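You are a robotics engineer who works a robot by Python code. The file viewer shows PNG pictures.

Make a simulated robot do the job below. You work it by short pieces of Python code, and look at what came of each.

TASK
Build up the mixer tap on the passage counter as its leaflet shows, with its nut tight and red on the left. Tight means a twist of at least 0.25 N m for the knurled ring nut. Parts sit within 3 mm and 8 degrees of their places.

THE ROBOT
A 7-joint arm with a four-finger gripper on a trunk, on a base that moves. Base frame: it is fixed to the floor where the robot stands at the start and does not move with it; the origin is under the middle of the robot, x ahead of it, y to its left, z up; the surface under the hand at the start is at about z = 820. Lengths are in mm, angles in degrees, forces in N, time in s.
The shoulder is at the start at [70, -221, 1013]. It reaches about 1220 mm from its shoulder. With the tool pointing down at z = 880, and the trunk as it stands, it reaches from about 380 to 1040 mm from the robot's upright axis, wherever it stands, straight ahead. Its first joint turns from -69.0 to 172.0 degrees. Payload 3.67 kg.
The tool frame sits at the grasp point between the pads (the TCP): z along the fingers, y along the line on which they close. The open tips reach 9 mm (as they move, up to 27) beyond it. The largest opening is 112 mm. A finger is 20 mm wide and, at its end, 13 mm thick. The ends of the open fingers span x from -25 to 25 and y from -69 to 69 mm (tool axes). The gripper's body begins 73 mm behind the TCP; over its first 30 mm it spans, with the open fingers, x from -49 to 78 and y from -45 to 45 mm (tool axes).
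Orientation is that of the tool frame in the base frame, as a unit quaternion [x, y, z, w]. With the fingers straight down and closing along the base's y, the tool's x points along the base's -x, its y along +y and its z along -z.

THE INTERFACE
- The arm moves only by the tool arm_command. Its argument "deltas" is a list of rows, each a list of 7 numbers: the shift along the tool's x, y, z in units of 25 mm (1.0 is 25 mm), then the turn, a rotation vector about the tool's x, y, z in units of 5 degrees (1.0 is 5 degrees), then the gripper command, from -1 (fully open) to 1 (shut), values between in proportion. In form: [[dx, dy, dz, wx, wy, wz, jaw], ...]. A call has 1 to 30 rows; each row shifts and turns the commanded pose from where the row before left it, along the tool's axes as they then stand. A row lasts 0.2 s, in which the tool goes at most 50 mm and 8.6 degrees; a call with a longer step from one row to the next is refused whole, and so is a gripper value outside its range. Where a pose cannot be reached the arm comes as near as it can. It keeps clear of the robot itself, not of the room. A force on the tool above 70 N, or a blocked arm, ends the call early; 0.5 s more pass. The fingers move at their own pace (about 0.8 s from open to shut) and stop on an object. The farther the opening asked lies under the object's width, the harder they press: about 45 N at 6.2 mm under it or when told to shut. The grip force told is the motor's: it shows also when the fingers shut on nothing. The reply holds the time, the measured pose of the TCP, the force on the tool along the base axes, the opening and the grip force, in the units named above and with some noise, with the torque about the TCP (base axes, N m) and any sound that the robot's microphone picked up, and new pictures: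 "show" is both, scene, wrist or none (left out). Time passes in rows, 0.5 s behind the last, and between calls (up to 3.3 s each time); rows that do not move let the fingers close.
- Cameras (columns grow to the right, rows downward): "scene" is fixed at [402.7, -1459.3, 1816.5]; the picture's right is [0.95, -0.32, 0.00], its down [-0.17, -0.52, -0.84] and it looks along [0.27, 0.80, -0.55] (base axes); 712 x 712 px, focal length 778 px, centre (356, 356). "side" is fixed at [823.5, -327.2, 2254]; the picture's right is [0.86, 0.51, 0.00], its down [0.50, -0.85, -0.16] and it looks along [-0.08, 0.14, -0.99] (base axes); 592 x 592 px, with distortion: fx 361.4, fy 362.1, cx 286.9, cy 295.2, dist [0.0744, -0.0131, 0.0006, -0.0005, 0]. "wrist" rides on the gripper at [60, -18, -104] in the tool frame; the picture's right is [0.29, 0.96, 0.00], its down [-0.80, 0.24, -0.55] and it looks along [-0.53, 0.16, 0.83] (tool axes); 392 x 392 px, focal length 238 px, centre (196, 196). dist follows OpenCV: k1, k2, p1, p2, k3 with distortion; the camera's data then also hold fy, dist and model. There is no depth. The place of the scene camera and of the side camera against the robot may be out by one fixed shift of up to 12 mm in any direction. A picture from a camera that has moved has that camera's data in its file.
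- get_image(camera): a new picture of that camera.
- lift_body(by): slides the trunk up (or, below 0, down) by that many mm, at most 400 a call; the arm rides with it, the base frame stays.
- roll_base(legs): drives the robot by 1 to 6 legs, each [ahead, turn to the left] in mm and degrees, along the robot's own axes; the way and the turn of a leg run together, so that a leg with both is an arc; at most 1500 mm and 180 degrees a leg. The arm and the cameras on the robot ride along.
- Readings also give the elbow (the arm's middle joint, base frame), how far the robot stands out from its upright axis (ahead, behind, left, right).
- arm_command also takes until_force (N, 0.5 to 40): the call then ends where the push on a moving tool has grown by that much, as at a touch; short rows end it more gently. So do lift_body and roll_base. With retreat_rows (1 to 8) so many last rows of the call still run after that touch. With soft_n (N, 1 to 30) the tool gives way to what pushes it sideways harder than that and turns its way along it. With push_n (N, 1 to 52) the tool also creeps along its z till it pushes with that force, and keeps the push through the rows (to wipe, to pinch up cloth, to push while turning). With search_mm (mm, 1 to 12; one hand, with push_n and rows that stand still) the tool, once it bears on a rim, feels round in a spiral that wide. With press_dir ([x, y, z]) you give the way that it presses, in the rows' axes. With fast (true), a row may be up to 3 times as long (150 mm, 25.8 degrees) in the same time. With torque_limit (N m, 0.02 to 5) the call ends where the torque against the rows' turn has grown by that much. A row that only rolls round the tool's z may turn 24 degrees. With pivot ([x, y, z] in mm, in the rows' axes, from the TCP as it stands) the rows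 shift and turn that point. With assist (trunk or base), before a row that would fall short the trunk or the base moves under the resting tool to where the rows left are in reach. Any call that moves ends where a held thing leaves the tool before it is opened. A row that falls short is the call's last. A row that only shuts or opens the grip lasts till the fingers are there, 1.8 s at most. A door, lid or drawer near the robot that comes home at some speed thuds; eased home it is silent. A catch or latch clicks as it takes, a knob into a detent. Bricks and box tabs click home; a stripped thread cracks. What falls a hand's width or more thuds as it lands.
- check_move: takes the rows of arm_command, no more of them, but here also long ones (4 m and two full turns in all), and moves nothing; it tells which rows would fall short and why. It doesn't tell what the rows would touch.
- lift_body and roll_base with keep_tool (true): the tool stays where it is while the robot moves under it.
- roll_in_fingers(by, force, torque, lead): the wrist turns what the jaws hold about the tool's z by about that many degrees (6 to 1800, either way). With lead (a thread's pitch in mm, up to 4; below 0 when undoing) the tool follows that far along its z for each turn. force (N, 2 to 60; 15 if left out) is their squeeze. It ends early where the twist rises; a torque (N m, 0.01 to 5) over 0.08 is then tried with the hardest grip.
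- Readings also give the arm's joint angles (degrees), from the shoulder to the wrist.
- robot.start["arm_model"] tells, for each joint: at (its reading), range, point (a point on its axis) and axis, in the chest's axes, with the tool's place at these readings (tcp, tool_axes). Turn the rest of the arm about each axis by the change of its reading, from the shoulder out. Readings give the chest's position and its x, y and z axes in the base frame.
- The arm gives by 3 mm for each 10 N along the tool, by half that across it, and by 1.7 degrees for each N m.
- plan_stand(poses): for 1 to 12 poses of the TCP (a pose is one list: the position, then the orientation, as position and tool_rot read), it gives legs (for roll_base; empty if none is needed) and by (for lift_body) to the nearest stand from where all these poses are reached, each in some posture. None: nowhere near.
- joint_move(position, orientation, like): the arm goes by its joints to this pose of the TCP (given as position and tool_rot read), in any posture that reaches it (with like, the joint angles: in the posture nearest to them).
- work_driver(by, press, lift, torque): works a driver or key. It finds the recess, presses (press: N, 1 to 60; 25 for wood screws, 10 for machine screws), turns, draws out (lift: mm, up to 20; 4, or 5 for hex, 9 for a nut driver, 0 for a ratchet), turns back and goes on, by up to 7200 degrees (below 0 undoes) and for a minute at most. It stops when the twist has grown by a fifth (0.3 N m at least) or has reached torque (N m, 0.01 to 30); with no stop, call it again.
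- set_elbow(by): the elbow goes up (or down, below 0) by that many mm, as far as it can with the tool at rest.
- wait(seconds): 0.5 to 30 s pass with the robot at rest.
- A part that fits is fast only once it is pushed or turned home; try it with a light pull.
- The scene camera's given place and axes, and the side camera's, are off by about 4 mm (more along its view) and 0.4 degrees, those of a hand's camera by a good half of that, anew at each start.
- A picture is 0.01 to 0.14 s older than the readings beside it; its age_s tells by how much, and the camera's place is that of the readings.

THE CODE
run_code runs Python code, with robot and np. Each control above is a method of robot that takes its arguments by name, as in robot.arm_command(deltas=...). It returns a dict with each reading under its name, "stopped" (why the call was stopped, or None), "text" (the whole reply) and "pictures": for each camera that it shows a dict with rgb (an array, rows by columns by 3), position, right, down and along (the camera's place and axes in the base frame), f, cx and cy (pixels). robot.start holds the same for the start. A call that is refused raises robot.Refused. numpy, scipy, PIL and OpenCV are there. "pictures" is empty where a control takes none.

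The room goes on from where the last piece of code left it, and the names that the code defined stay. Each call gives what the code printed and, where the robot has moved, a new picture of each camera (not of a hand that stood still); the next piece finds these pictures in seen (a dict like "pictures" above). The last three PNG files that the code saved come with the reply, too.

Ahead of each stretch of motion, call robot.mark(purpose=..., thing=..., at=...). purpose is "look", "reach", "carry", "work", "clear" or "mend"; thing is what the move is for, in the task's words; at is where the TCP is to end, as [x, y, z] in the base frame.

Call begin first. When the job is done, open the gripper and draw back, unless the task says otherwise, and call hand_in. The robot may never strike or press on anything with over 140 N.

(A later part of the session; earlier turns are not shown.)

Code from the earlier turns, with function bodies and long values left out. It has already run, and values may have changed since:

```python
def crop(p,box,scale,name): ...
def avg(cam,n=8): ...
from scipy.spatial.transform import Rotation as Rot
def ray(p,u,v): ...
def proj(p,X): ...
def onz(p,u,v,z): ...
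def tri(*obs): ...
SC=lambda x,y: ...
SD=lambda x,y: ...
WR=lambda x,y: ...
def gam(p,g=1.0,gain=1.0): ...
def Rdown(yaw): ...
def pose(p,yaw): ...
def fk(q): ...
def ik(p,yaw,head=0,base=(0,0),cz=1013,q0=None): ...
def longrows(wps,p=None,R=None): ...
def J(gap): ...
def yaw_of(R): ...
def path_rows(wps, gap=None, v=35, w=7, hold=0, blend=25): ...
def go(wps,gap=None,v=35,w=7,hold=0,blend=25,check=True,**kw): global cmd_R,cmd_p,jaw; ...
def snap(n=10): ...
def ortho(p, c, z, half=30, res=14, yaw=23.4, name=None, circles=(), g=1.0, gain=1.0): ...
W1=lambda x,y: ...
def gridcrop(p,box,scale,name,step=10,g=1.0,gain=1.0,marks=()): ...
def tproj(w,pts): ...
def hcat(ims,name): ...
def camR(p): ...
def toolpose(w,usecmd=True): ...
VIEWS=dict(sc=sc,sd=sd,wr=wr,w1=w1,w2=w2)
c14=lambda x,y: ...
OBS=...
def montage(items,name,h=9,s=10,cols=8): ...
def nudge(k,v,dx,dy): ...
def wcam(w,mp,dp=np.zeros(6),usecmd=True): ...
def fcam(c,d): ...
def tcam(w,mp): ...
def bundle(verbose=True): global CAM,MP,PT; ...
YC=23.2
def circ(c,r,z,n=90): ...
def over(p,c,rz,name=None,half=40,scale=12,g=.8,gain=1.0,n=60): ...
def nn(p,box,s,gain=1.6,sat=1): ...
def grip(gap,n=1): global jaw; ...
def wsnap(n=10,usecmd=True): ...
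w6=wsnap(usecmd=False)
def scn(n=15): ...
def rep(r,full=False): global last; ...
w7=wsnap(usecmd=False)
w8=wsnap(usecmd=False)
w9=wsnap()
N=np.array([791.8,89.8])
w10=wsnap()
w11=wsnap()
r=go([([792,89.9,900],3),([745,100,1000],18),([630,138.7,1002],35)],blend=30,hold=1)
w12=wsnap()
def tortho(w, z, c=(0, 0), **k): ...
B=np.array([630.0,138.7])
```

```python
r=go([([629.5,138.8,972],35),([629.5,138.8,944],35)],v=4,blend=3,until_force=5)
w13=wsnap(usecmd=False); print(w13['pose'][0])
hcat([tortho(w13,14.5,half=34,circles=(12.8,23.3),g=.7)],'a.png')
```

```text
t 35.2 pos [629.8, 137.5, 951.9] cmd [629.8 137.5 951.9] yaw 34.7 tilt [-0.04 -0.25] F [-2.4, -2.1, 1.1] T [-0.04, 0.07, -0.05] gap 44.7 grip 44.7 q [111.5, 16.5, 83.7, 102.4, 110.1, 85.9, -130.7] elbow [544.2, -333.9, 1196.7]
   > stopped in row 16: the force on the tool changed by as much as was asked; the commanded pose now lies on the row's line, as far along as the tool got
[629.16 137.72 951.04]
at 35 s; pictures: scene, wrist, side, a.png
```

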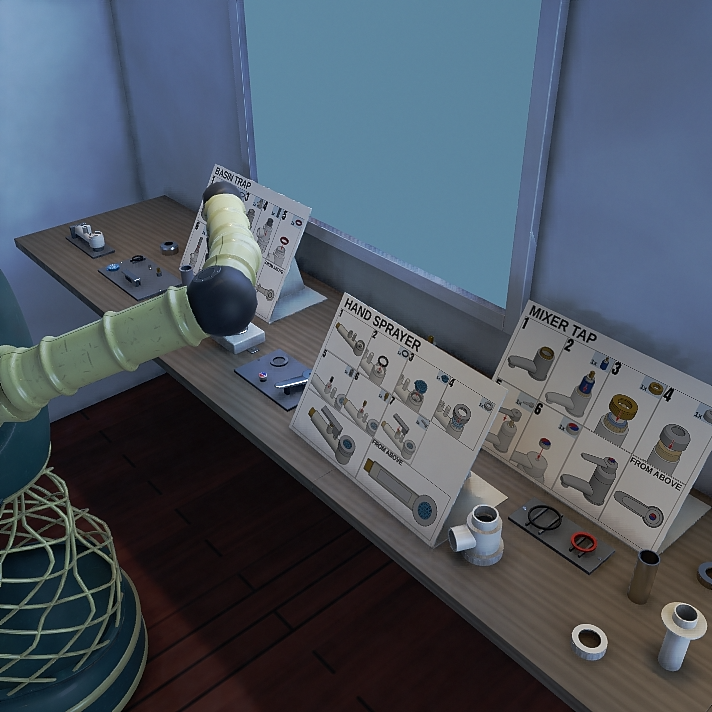

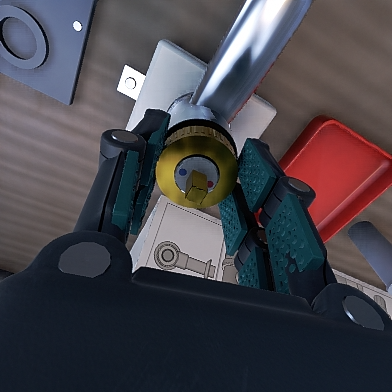

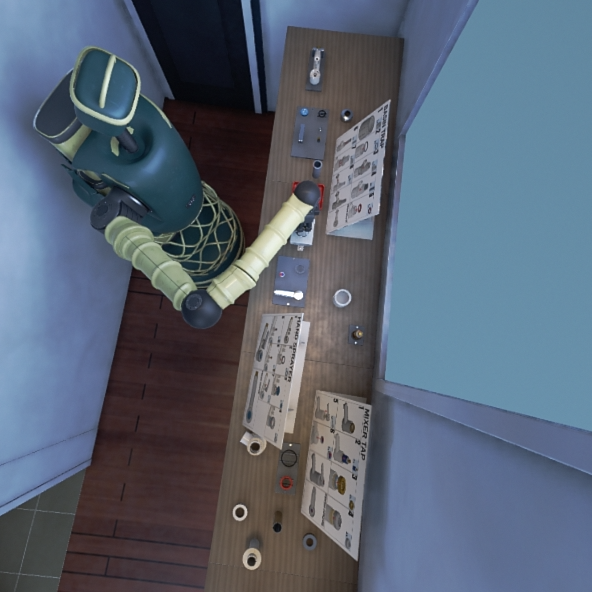

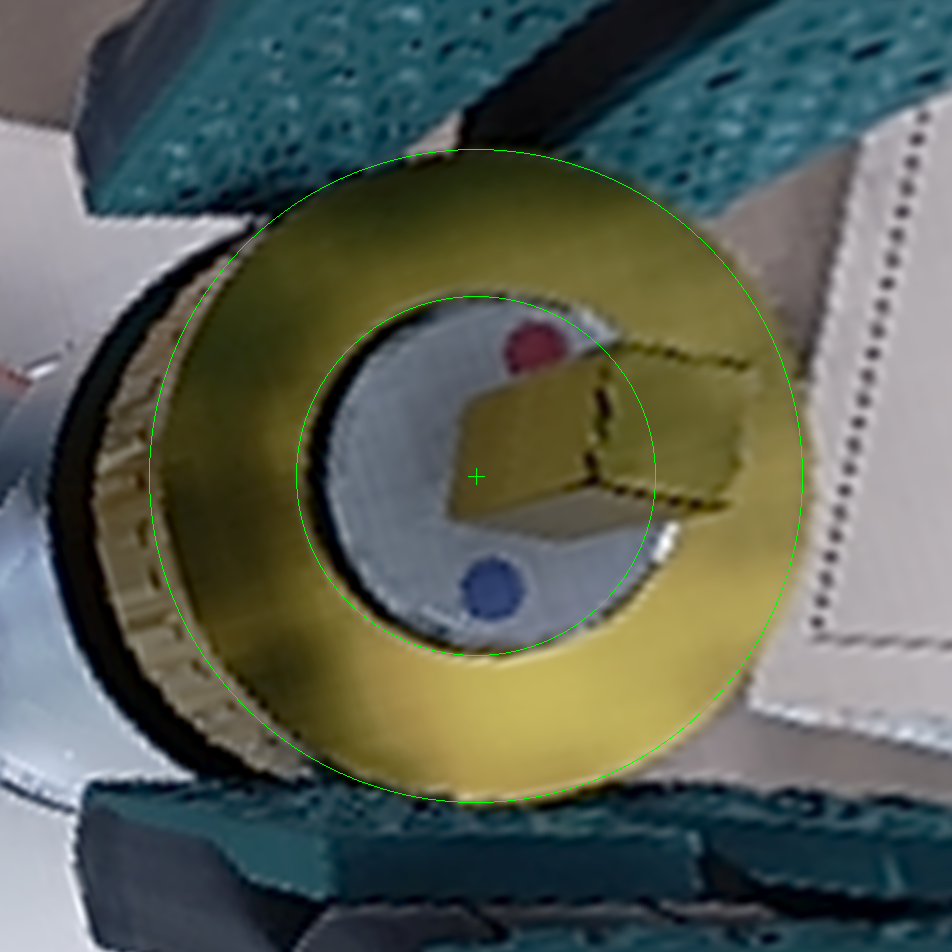

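```python
robot.mark(purpose='work',thing='knurled ring nut',at=[629.6,138.6,947])
rows=[[0,0,0,0,0,2,1]]+[[0,0,0,0,0,4,1]]*12
print(robot.check_move(deltas=rows)['text'])
r=robot.arm_command(deltas=rows,push_n=6,torque_limit=0.4); rep(r)
w14=wsnap(usecmd=False); print(w14['pose'][0])
hcat([tortho(w14,14.5,half=34,circles=(12.8,23.3),g=.7)],'a.png')
```

```text
every row is in reach
t 39.0 pos [630.2, 137.2, 950.0] cmd [629.8 137.5 951.9] yaw 144.8 tilt [0. 0.] F [0.2, -4.1, 5.8] T [-0.02, 0.02, 0.03] gap 44.7 grip 44.4 q [141.9, 2.7, 48.1, 102.5, 144.7, 56.9, 96.6] elbow [409.6, -221.9, 1412.1]
[630.19 137.46 949.63]
at 39 s; pictures: scene, wrist, side, a.png
```

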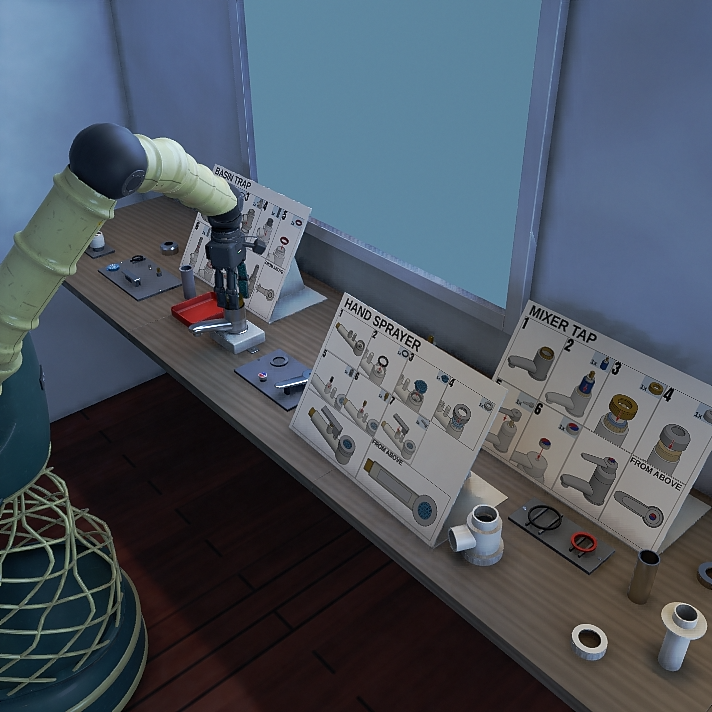

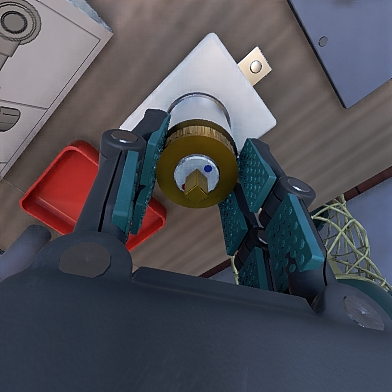

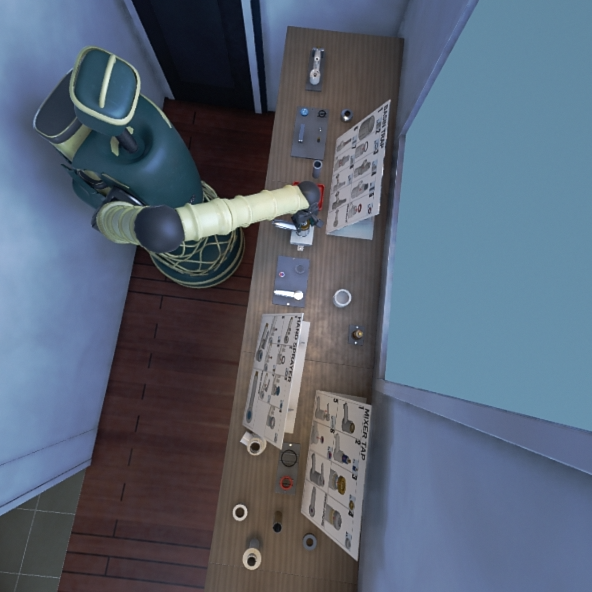

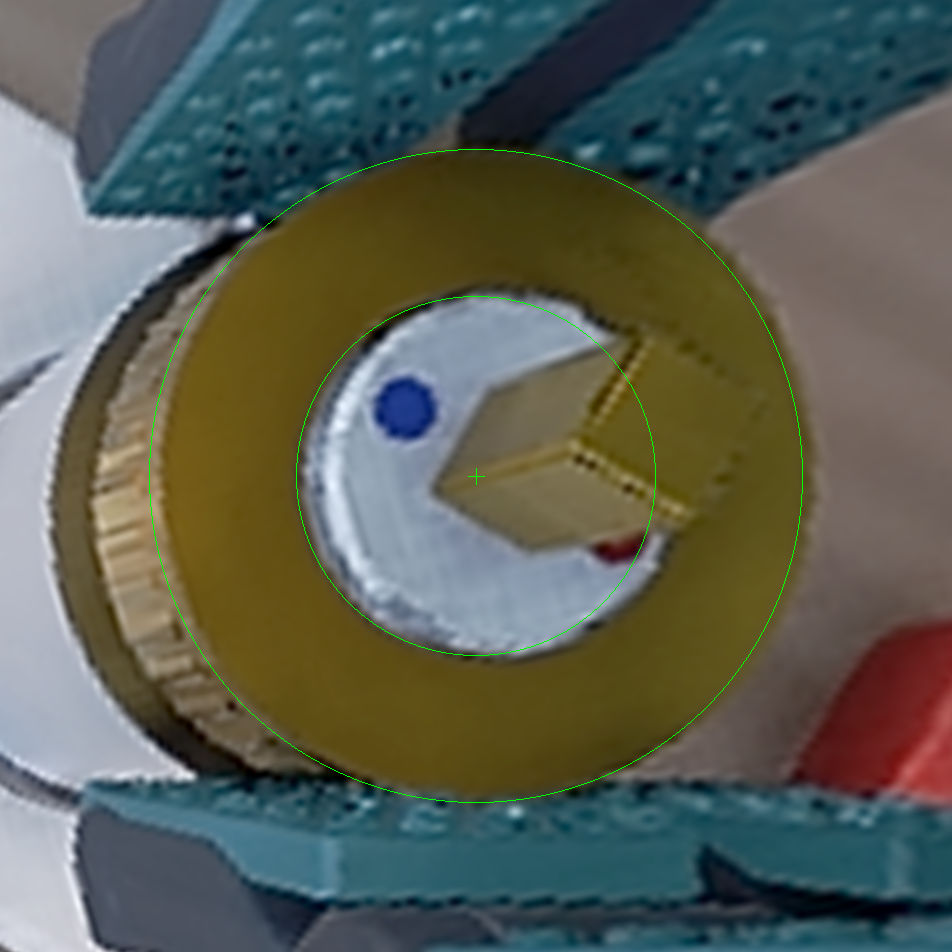

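```python
r=robot.roll_in_fingers(by=1440,force=25,torque=0.45,lead=1.5); rep(r)
w15=wsnap(usecmd=False); print(w15['pose'][0])
s15=scn()
hcat([tortho(w15,14.5,half=32,circles=(12.8,23.3),g=.7),over(s15,B,[(26,915)],half=30,scale=14,n=30)],'a.png')
```

```text
t 79.2 pos [629.7, 138.6, 947.3] cmd [629.8 137.5 951.9] yaw -99.3 tilt [0. 0.] F [0.1, 0.2, 0.3] T [-0.01, -0.02, -0.02] gap 66.9 grip 0.1 q [118.9, 15.1, 74.8, 102.5, 116.1, 78.1, 0.3] elbow [521.8, -326.4, 1250.9]
   > mean force: [-0.31, 0.54, -0.13]
   > fingers rolled: 843.0
   > strokes: 7
[630.17 138.42 947.34]
at 79 s; pictures: scene, wrist, side, a.png
```

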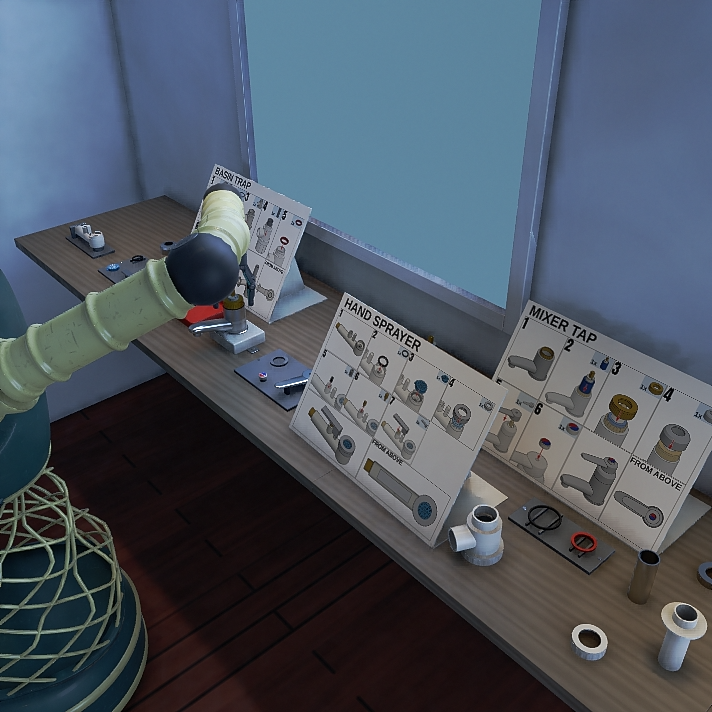

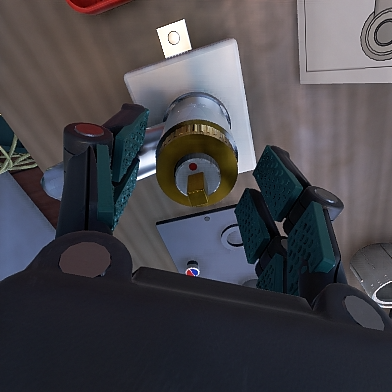

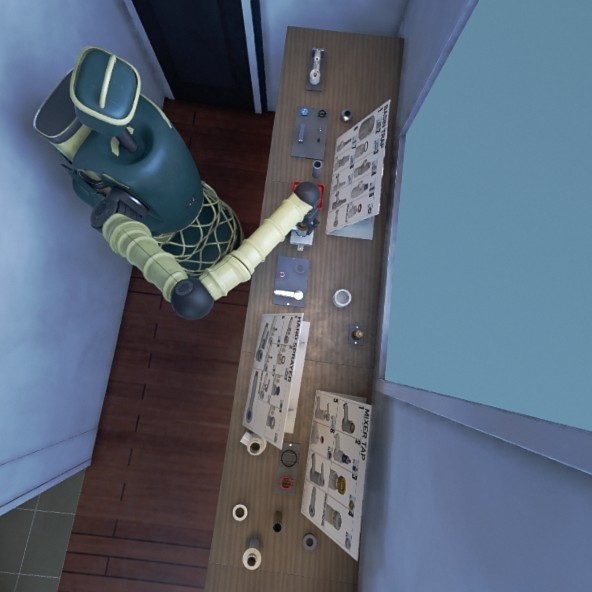

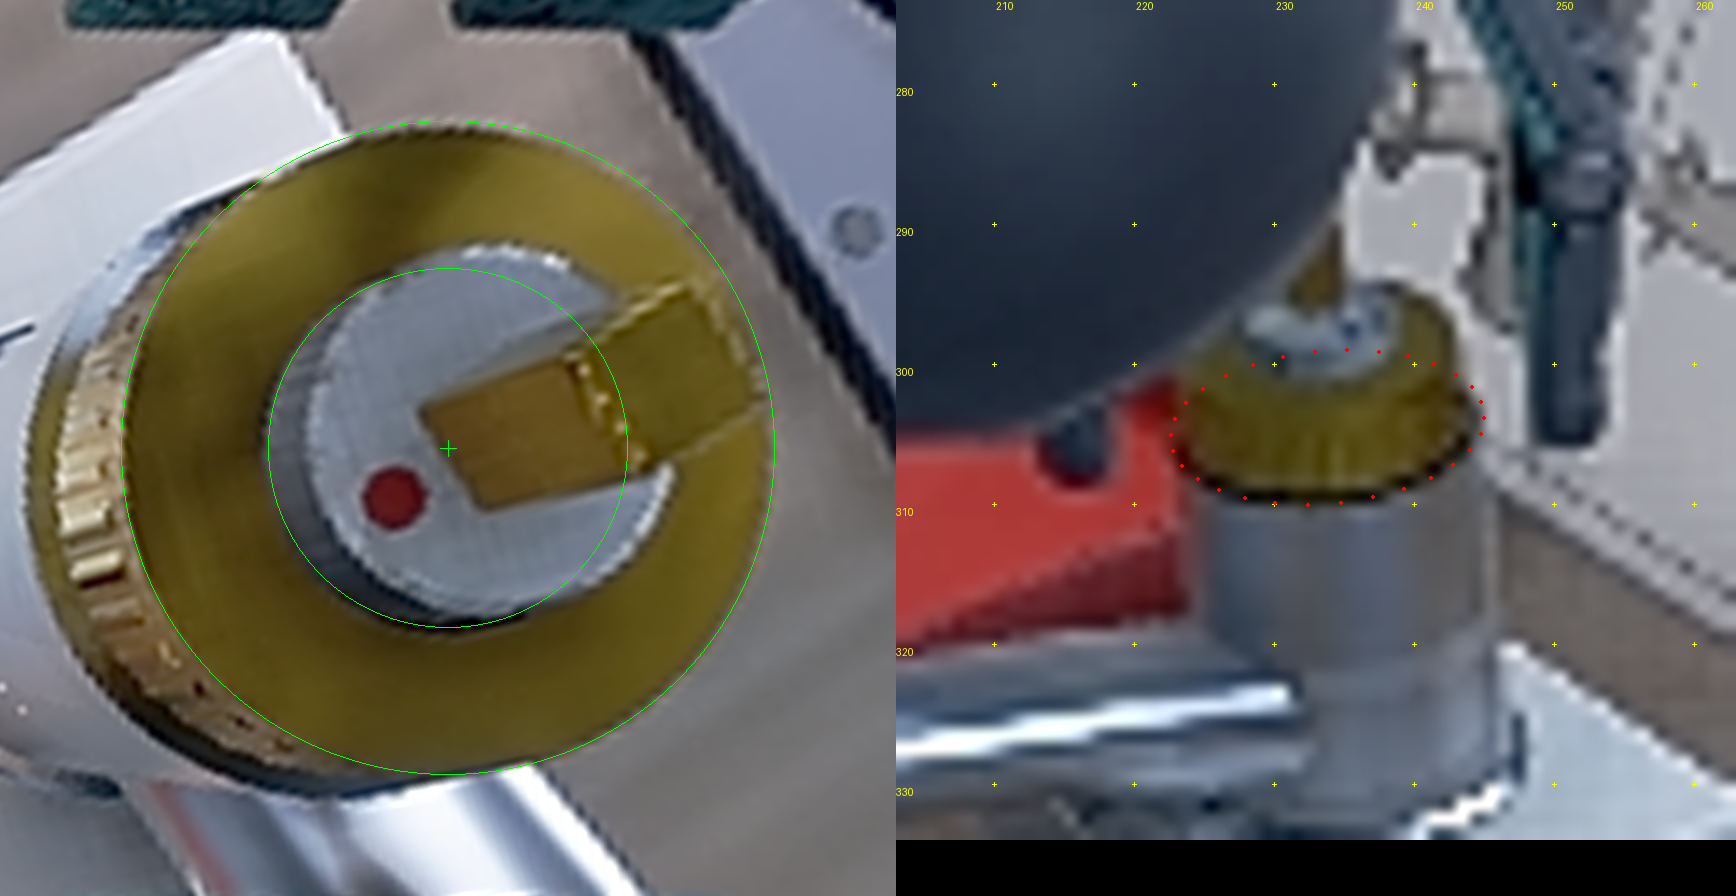

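```python
print(r['text']); print(r['stopped'])
```

```text
time: 79.2
position: [629.7, 138.6, 947.3]
tool_rot: [0.762, 0.647, 0.0, 0.0]
contact_force: [0.1, 0.2, 0.3]
mean force: [-0.31, 0.54, -0.13]
torque: [-0.01, -0.02, -0.02]
finger_gap: 66.9
grip_force: 0.1
joint angles: [118.9, 15.1, 74.8, 102.5, 116.1, 78.1, 0.3]
elbow: [521.8, -326.4, 1250.9]
trunk travel left (down, up): [-461.0, 379.0]
robot x, y, heading: [1.1, -1.5, -0.3]
stands out: [688.0, 280.0, 300.0, 399.0]
chest position: [0.4, 0.7, 1012.8]
chest axes: [[1.0, 0.0, -0.0002], [0.0, 1.0, 0.0002], [0.0002, -0.0002, 1.0]]
fingers rolled: 843.0
strokes: 7
stopped: the twist at the wrist rose to the torque asked for
the twist at the wrist rose to the torque asked for
at 79 s; pictures: none, as the robot has not moved
```

```python
cmd_p=np.array([630.0,138.5,947.3]); cmd_R=Rdown(-99.3); jaw=J(66.9)
D=np.array([534.7,672.8])
for h in (20,24,28,32):
    Rz=Rot.from_euler('z',-h,degrees=True); f=lambda p,y:(Rz.apply(p),y-h)
    wp=[([630,138.5,1010],-90),f([*D,930],0),f([*D,850],0),f([500,600,1000],0),f([630,138,1000],0),f([630,138,950],0),f([630,138,1000],0),f([747,-98,950],23),f([747,-98,858],23),f([747,-98,1000],23),f([650,-60,1000],23),f([650,-60,860],23)]
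    print(h,robot.check_move(deltas=longrows(wp,cmd_p,cmd_R))['text'], ik([*D,850],0,h)[0].round(), ik([747,-98,858],23,h))
U=np.array([np.cos(np.radians(YC)),np.sin(np.radians(YC)),0]);V=np.array([-U[1],U[0],0])
for uv in [(130,275),(92,465),(165,102)]: X=onz(CAM['sd'],*uv,0); print(X,X@U,X@V)
crop(seen['side'],(20,30,270,320),3.5,'a.png')
```

```text
20 would fall short: row 2, 3 (row 2: the arm would meet the robot's body; short by 9.0 mm and 2.0 degrees; another posture of the arm reaches the last pose; with assist the robot looks for a place from which the rows are in reach) [101. -23.  78.  48. 109.  86. -91.] (array([ 112.65,   63.87,   69.93,  112.78,   99.2 ,   86.66, -136.11]), np.float64(0.0017313165894059777), array([ 525.64, -524.98, 1101.64]))
24 every row is in reach [105. -18.  71.  52. 116.  81. -90.] (array([ 113.31,   69.79,   70.15,  114.75,   98.04,   88.66, -135.52]), np.float64(0.0018235351015823793), array([ 529.72, -527.6 , 1085.63]))
28 every row is in reach [106. -13.  71.  57. 116.  80. -87.] (array([ 113.66,   75.82,   70.95,  116.59,   96.82,   90.99, -135.13]), np.float64(0.0019240213114297665), array([ 532.6 , -528.9 , 1066.81]))
32 every row is in reach [106.  -7.  70.  61. 115.  80. -85.] (array([ 113.63,   81.91,   72.37,  118.28,   95.61,   93.55, -134.97]), np.float64(0.0020300799355215944), array([ 534.11, -528.55, 1046.19]))
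[-275.   -393.09    0.  ] -407.62103414141853 -252.97193991763388
[  181.79 -1405.13     0.  ] -386.44998433711794 -1363.1209117716646
[-735.53  712.74    0.  ] -395.27721028142395 944.8620769214251
at 79 s; pictures: scene, wrist, side, a.png
```

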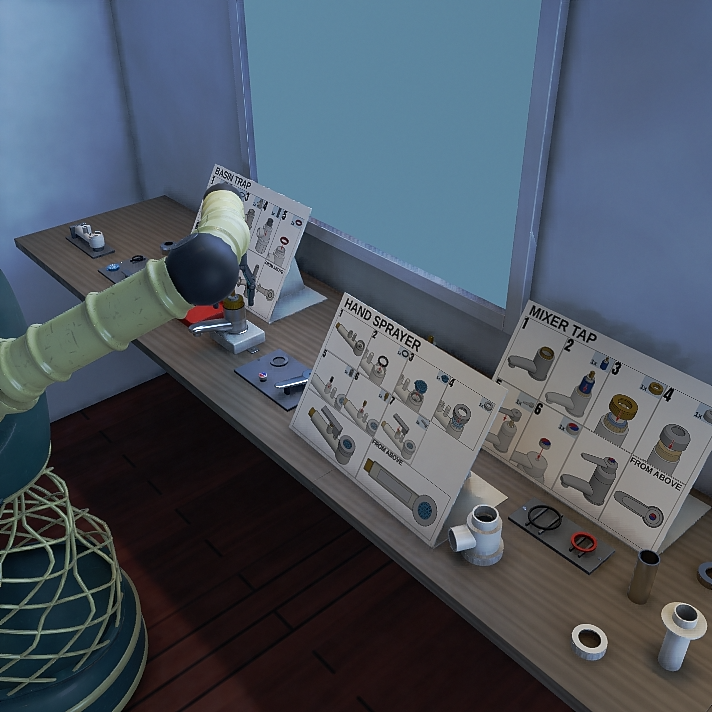

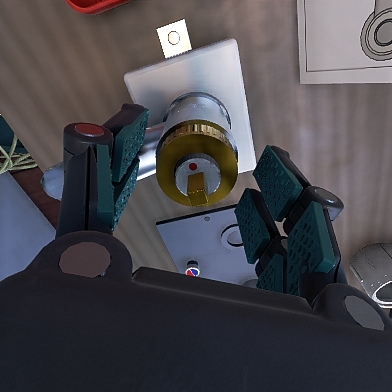

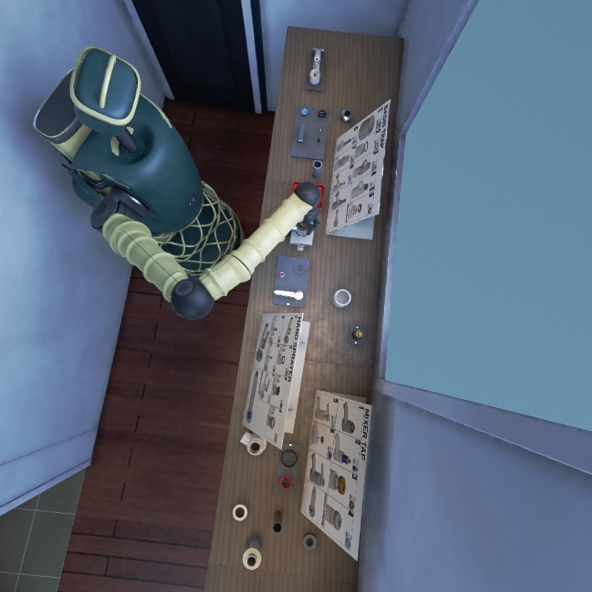

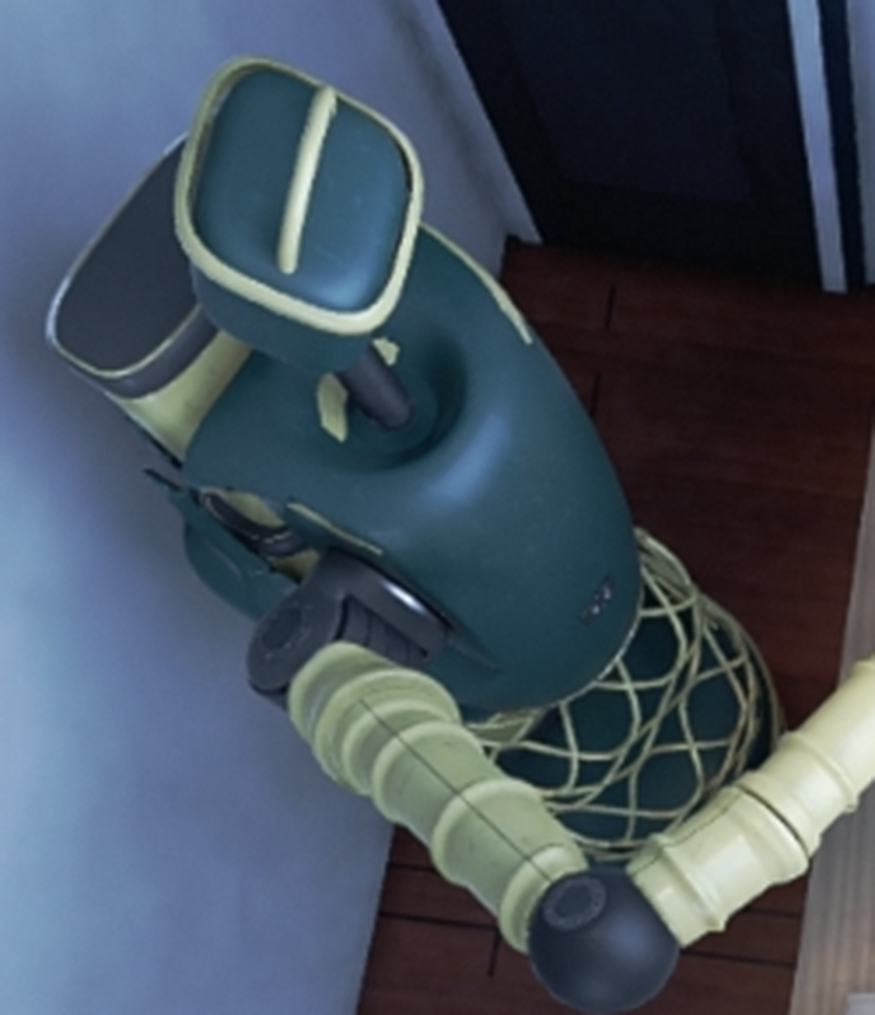

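```python
robot.mark(purpose='clear',thing='knurled ring nut',at=[630,138.5,1010])
r=go([([630,138.5,1010],-82)],gap=74)
robot.mark(purpose='reach',thing='dome cover',at=[D[0],D[1],850])
r=robot.roll_base(legs=[[0,26]]); rep(r); print(r['robot x, y, heading'],r['stopped'])
w16=wsnap(usecmd=False); cmd_p=w16['pose'][0].copy(); cmd_R=Rdown(yaw_of(w16['pose'][1])); print(cmd_p,yaw_of(cmd_R))
if not r['stopped']:
    r=go([([D[0]-8,D[1]-30,965],12),([D[0],D[1],900],20)],w=7.5,hold=1)
    w17=wsnap(usecmd=False); print(w17['pose'][0],yaw_of(w17['pose'][1]))
    c17=wcam(w17,MP)
    hcat([ortho(c17,D,846,half=36,res=11,yaw=YC,circles=(13,26),g=.7),over(CAM['sc'],D,[(13,846),(26,821),(26,838)],half=20,scale=20,n=24)],'a.png')
```

```text
t 80.5 pos [629.8, 139.1, 1010.1] cmd [ 630.   138.5 1010. ] yaw -81.7 tilt [-0.06 -0.25] F [0.3, -0.4, 0.3] T [-0.01, 0.0, 0.0] gap 74.0 grip 0.2 q [120.1, 15.6, 79.8, 99.7, 118.4, 84.4, -18.2] elbow [512.5, -327.9, 1258.5]
t 82.4 pos [503.4, 402.2, 1010.5] cmd [ 630.   138.5 1010. ] yaw -55.7 tilt [0.15 0.05] F [-0.6, 0.0, 0.1] T [-0.04, 0.0, -0.02] gap 74.0 grip 0.1 q [120.1, 15.7, 79.8, 100.0, 118.1, 84.1, -18.0] elbow [607.8, -66.8, 1261.9]
[0.2, -1.9, 26.1] None
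[ 503.83  401.99 1010.05] -55.66774989463027
t 86.3 pos [534.3, 672.0, 902.1] cmd [534.7 672.8 900. ] yaw 19.8 tilt [0.19 0.27] F [-0.2, 0.0, -0.3] T [-0.02, 0.02, 0.01] gap 74.0 grip 0.2 q [102.9, -14.2, 82.7, 53.6, 106.1, 89.0, -106.9] elbow [524.9, 191.6, 1117.8]
[534.25 672.38 901.34] 19.804173212504796
at 86 s; pictures: scene, wrist, side, a.png
```

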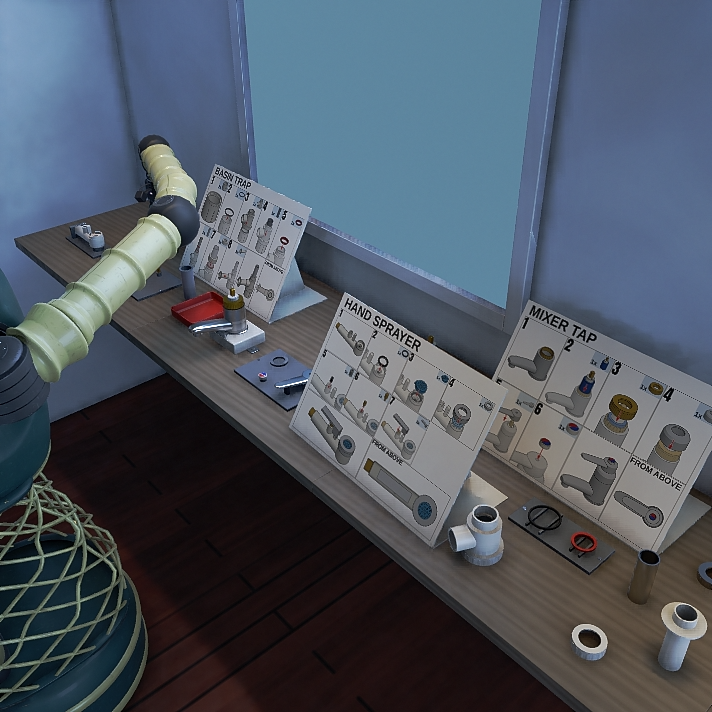

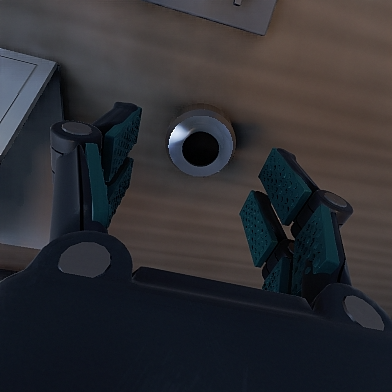

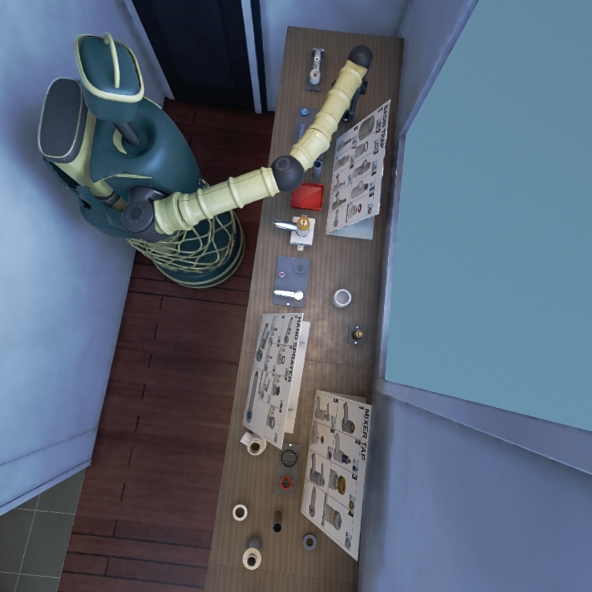

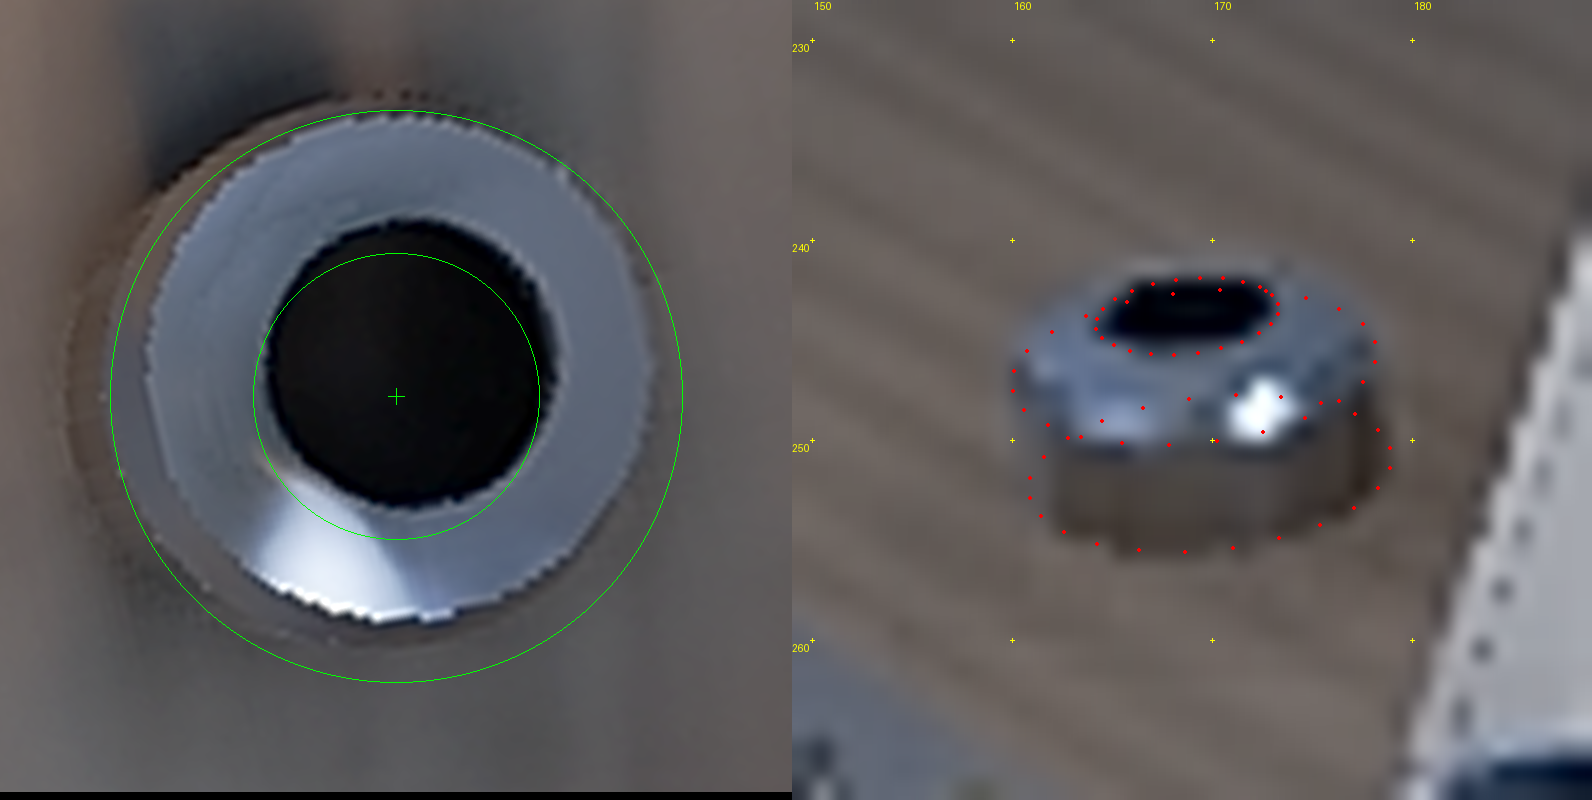

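```python
VIEWS['w17']=w17
OBS['dome']['w17']=tuple(proj(c17,np.r_[D,846]+1.55*U+2.9*V)[0])
bundle(False); print(PT['dome'],PT['bore'],PT['lhole'],PT['cap'])
D=PT['dome'][:2].copy()
over(CAM['w17'],D,[(13,PT['dome'][2]),(26,820.5)],half=45,scale=10,name='b.png',g=.6)
assert np.linalg.norm(D-[535,676])<2.5
cmd_p=cmd_p+np.array([-0.2,-0.2,0.6])
r=go([([D[0],D[1],875],20),([D[0],D[1],850.5],20)],v=18,blend=10)
w18=wsnap()
r=grip(0)
w19=wsnap(); print(w18['pose'][0],w19['pose'][0])
hcat([tortho(w18,5,half=32,res=12,circles=(13,),g=.7),tortho(w19,5,half=32,res=12,circles=(13,),g=.7)],'a.png')
```

```text
mount [ 1.25 -0.62 -0.96  0.15 -0.12 -0.02] [0.41 0.25 0.73 0.09 0.07 0.06] fingers [ 5.25 24.83 56.11  9.14 28.35 24.95] rms 0.5694540556755827
[535.74 676.65 843.4 ] [629.62 138.42 923.68] [747.28 -98.59 848.32] [649.64 -59.7  841.32]
t 87.8 pos [537.8, 676.8, 850.7] cmd [535.7 676.6 850.5] yaw 19.8 tilt [0.19 0.27] F [-0.5, 0.8, 0.0] T [0.0, -0.02, -0.03] gap 74.0 grip 0.1 q [99.9, -14.5, 80.9, 53.6, 104.4, 86.3, -106.8] elbow [525.1, 194.0, 1093.0]
t 88.8 pos [537.5, 676.4, 850.7] cmd [535.7 676.6 850.5] yaw 19.8 tilt [0.19 0.27] F [0.8, -0.4, 0.1] T [0.0, 0.01, 0.01] gap 51.7 grip 44.8 q [99.9, -14.5, 80.9, 53.7, 104.4, 86.3, -106.7] elbow [523.1, 196.9, 1093.1]
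   > mean force: [-0.18, -0.05, 0.09]
[536.83 676.82 850.07] [536.66 676.56 850.06]
at 89 s; pictures: scene, wrist, side, b.png, a.png
```

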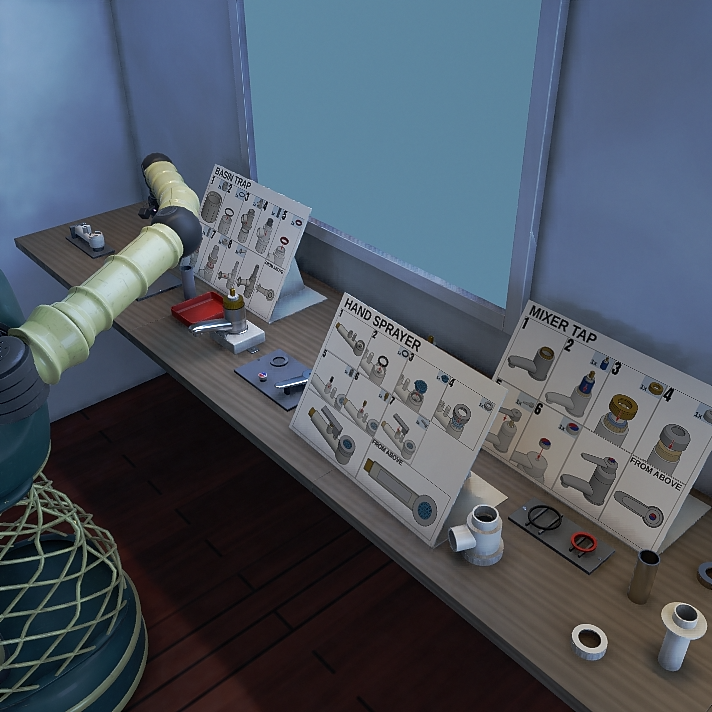

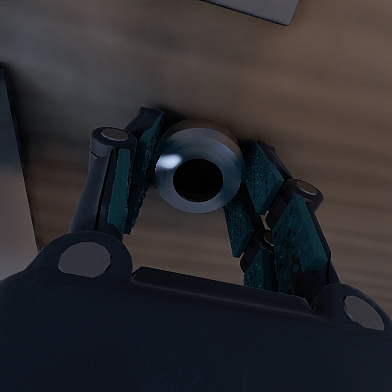

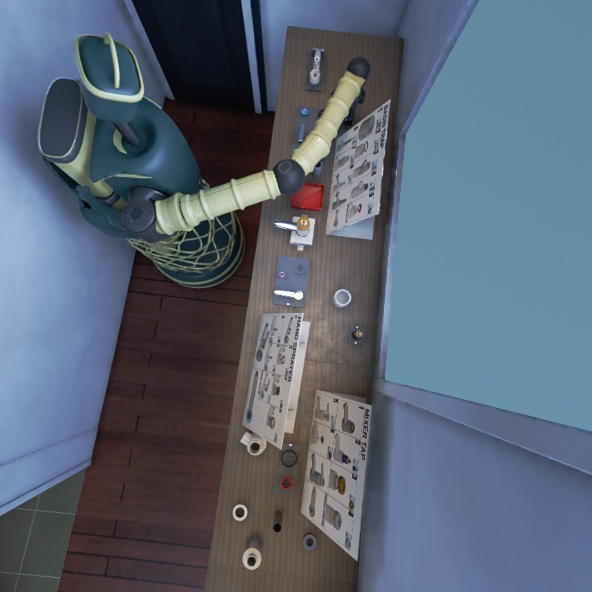

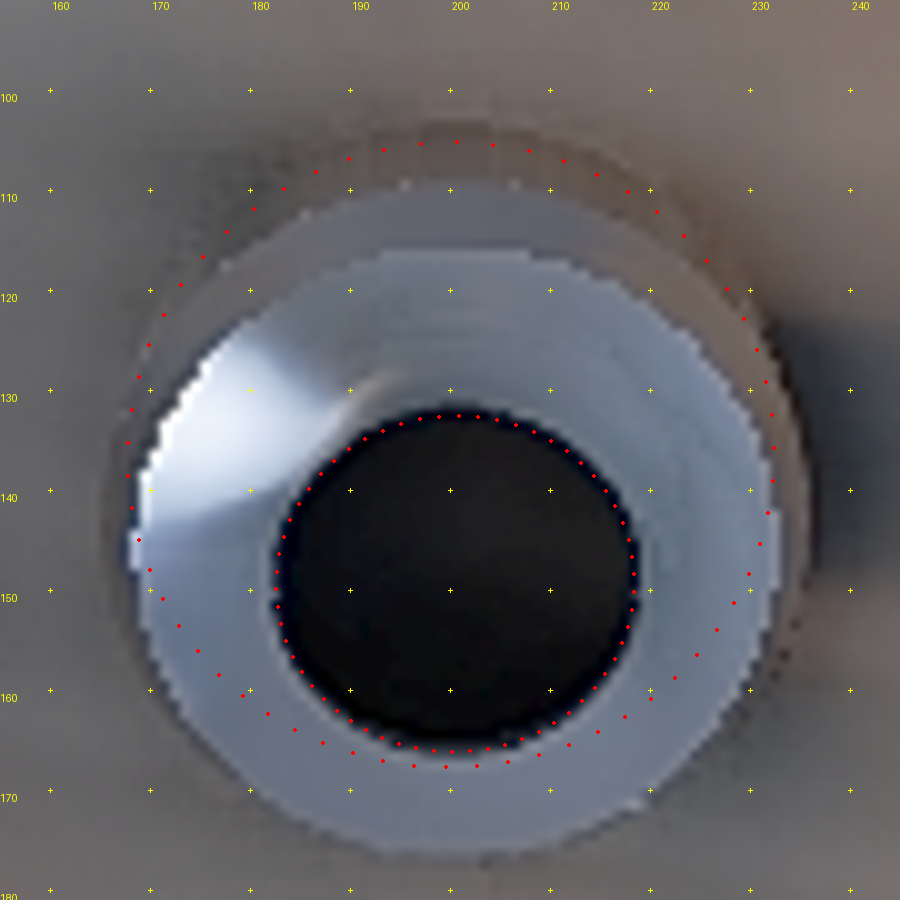

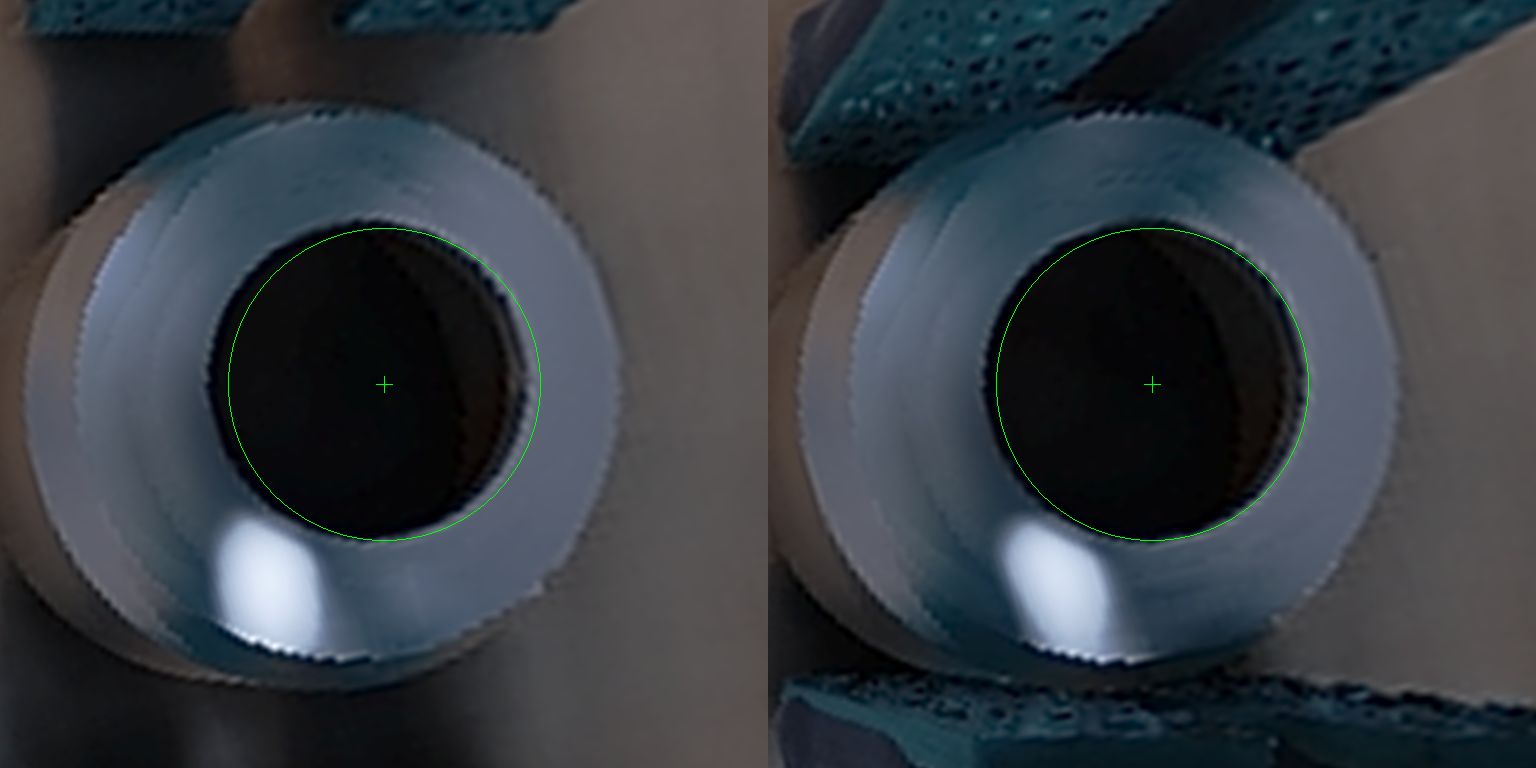

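```python
def resync(ws):
    global cmd_p,cmd_R
    ps=[toolpose(w,False) for w in ws]; cmd_p=np.mean([p for p,R in ps],0); cmd_R=Rot.concatenate([R for p,R in ps]).mean()
resync([w18,w19]); print(cmd_p,cmd_R.apply([0,0,1])*57.3)
B=np.array([629.9,138.3])
robot.mark(purpose='carry',thing='dome cover',at=[B[0],B[1],944])
r=go([([532,674,900],20),([505,590,1002],15),([B[0],B[1],1002],0)],v=42,blend=35,hold=1)
w20=wsnap(usecmd=False); print(w20['pose'][0])
c20=wcam(w20,MP)
montage([(k,w20,proj(c20,PT[k])[0]) for k in ('screwR','screwL','plscrew','tabRc')],'b.png',h=12,s=10,cols=4)
hcat([over(c20,B,[(23.3,932.5),(26,915)],half=50,scale=9),tortho(w20,6.5,half=32,res=12,circles=(13.2,),g=.7)],'a.png')
```

```text
[537.31 676.76 849.9 ] [  0.14   0.26 -57.3 ]
t 93.0 pos [631.7, 138.6, 1005.1] cmd [ 629.9  138.3 1002. ] yaw 0.3 tilt [0. 0.] F [-0.6, 0.0, 0.2] T [0.0, 0.03, 0.02] gap 51.7 grip 44.7 q [115.8, 47.4, 84.1, 114.9, 111.2, 94.7, -86.7] elbow [623.0, -338.0, 1173.9]
[ 630.65  138.78 1004.8 ]
at 93 s; pictures: scene, wrist, side, b.png, a.png
```

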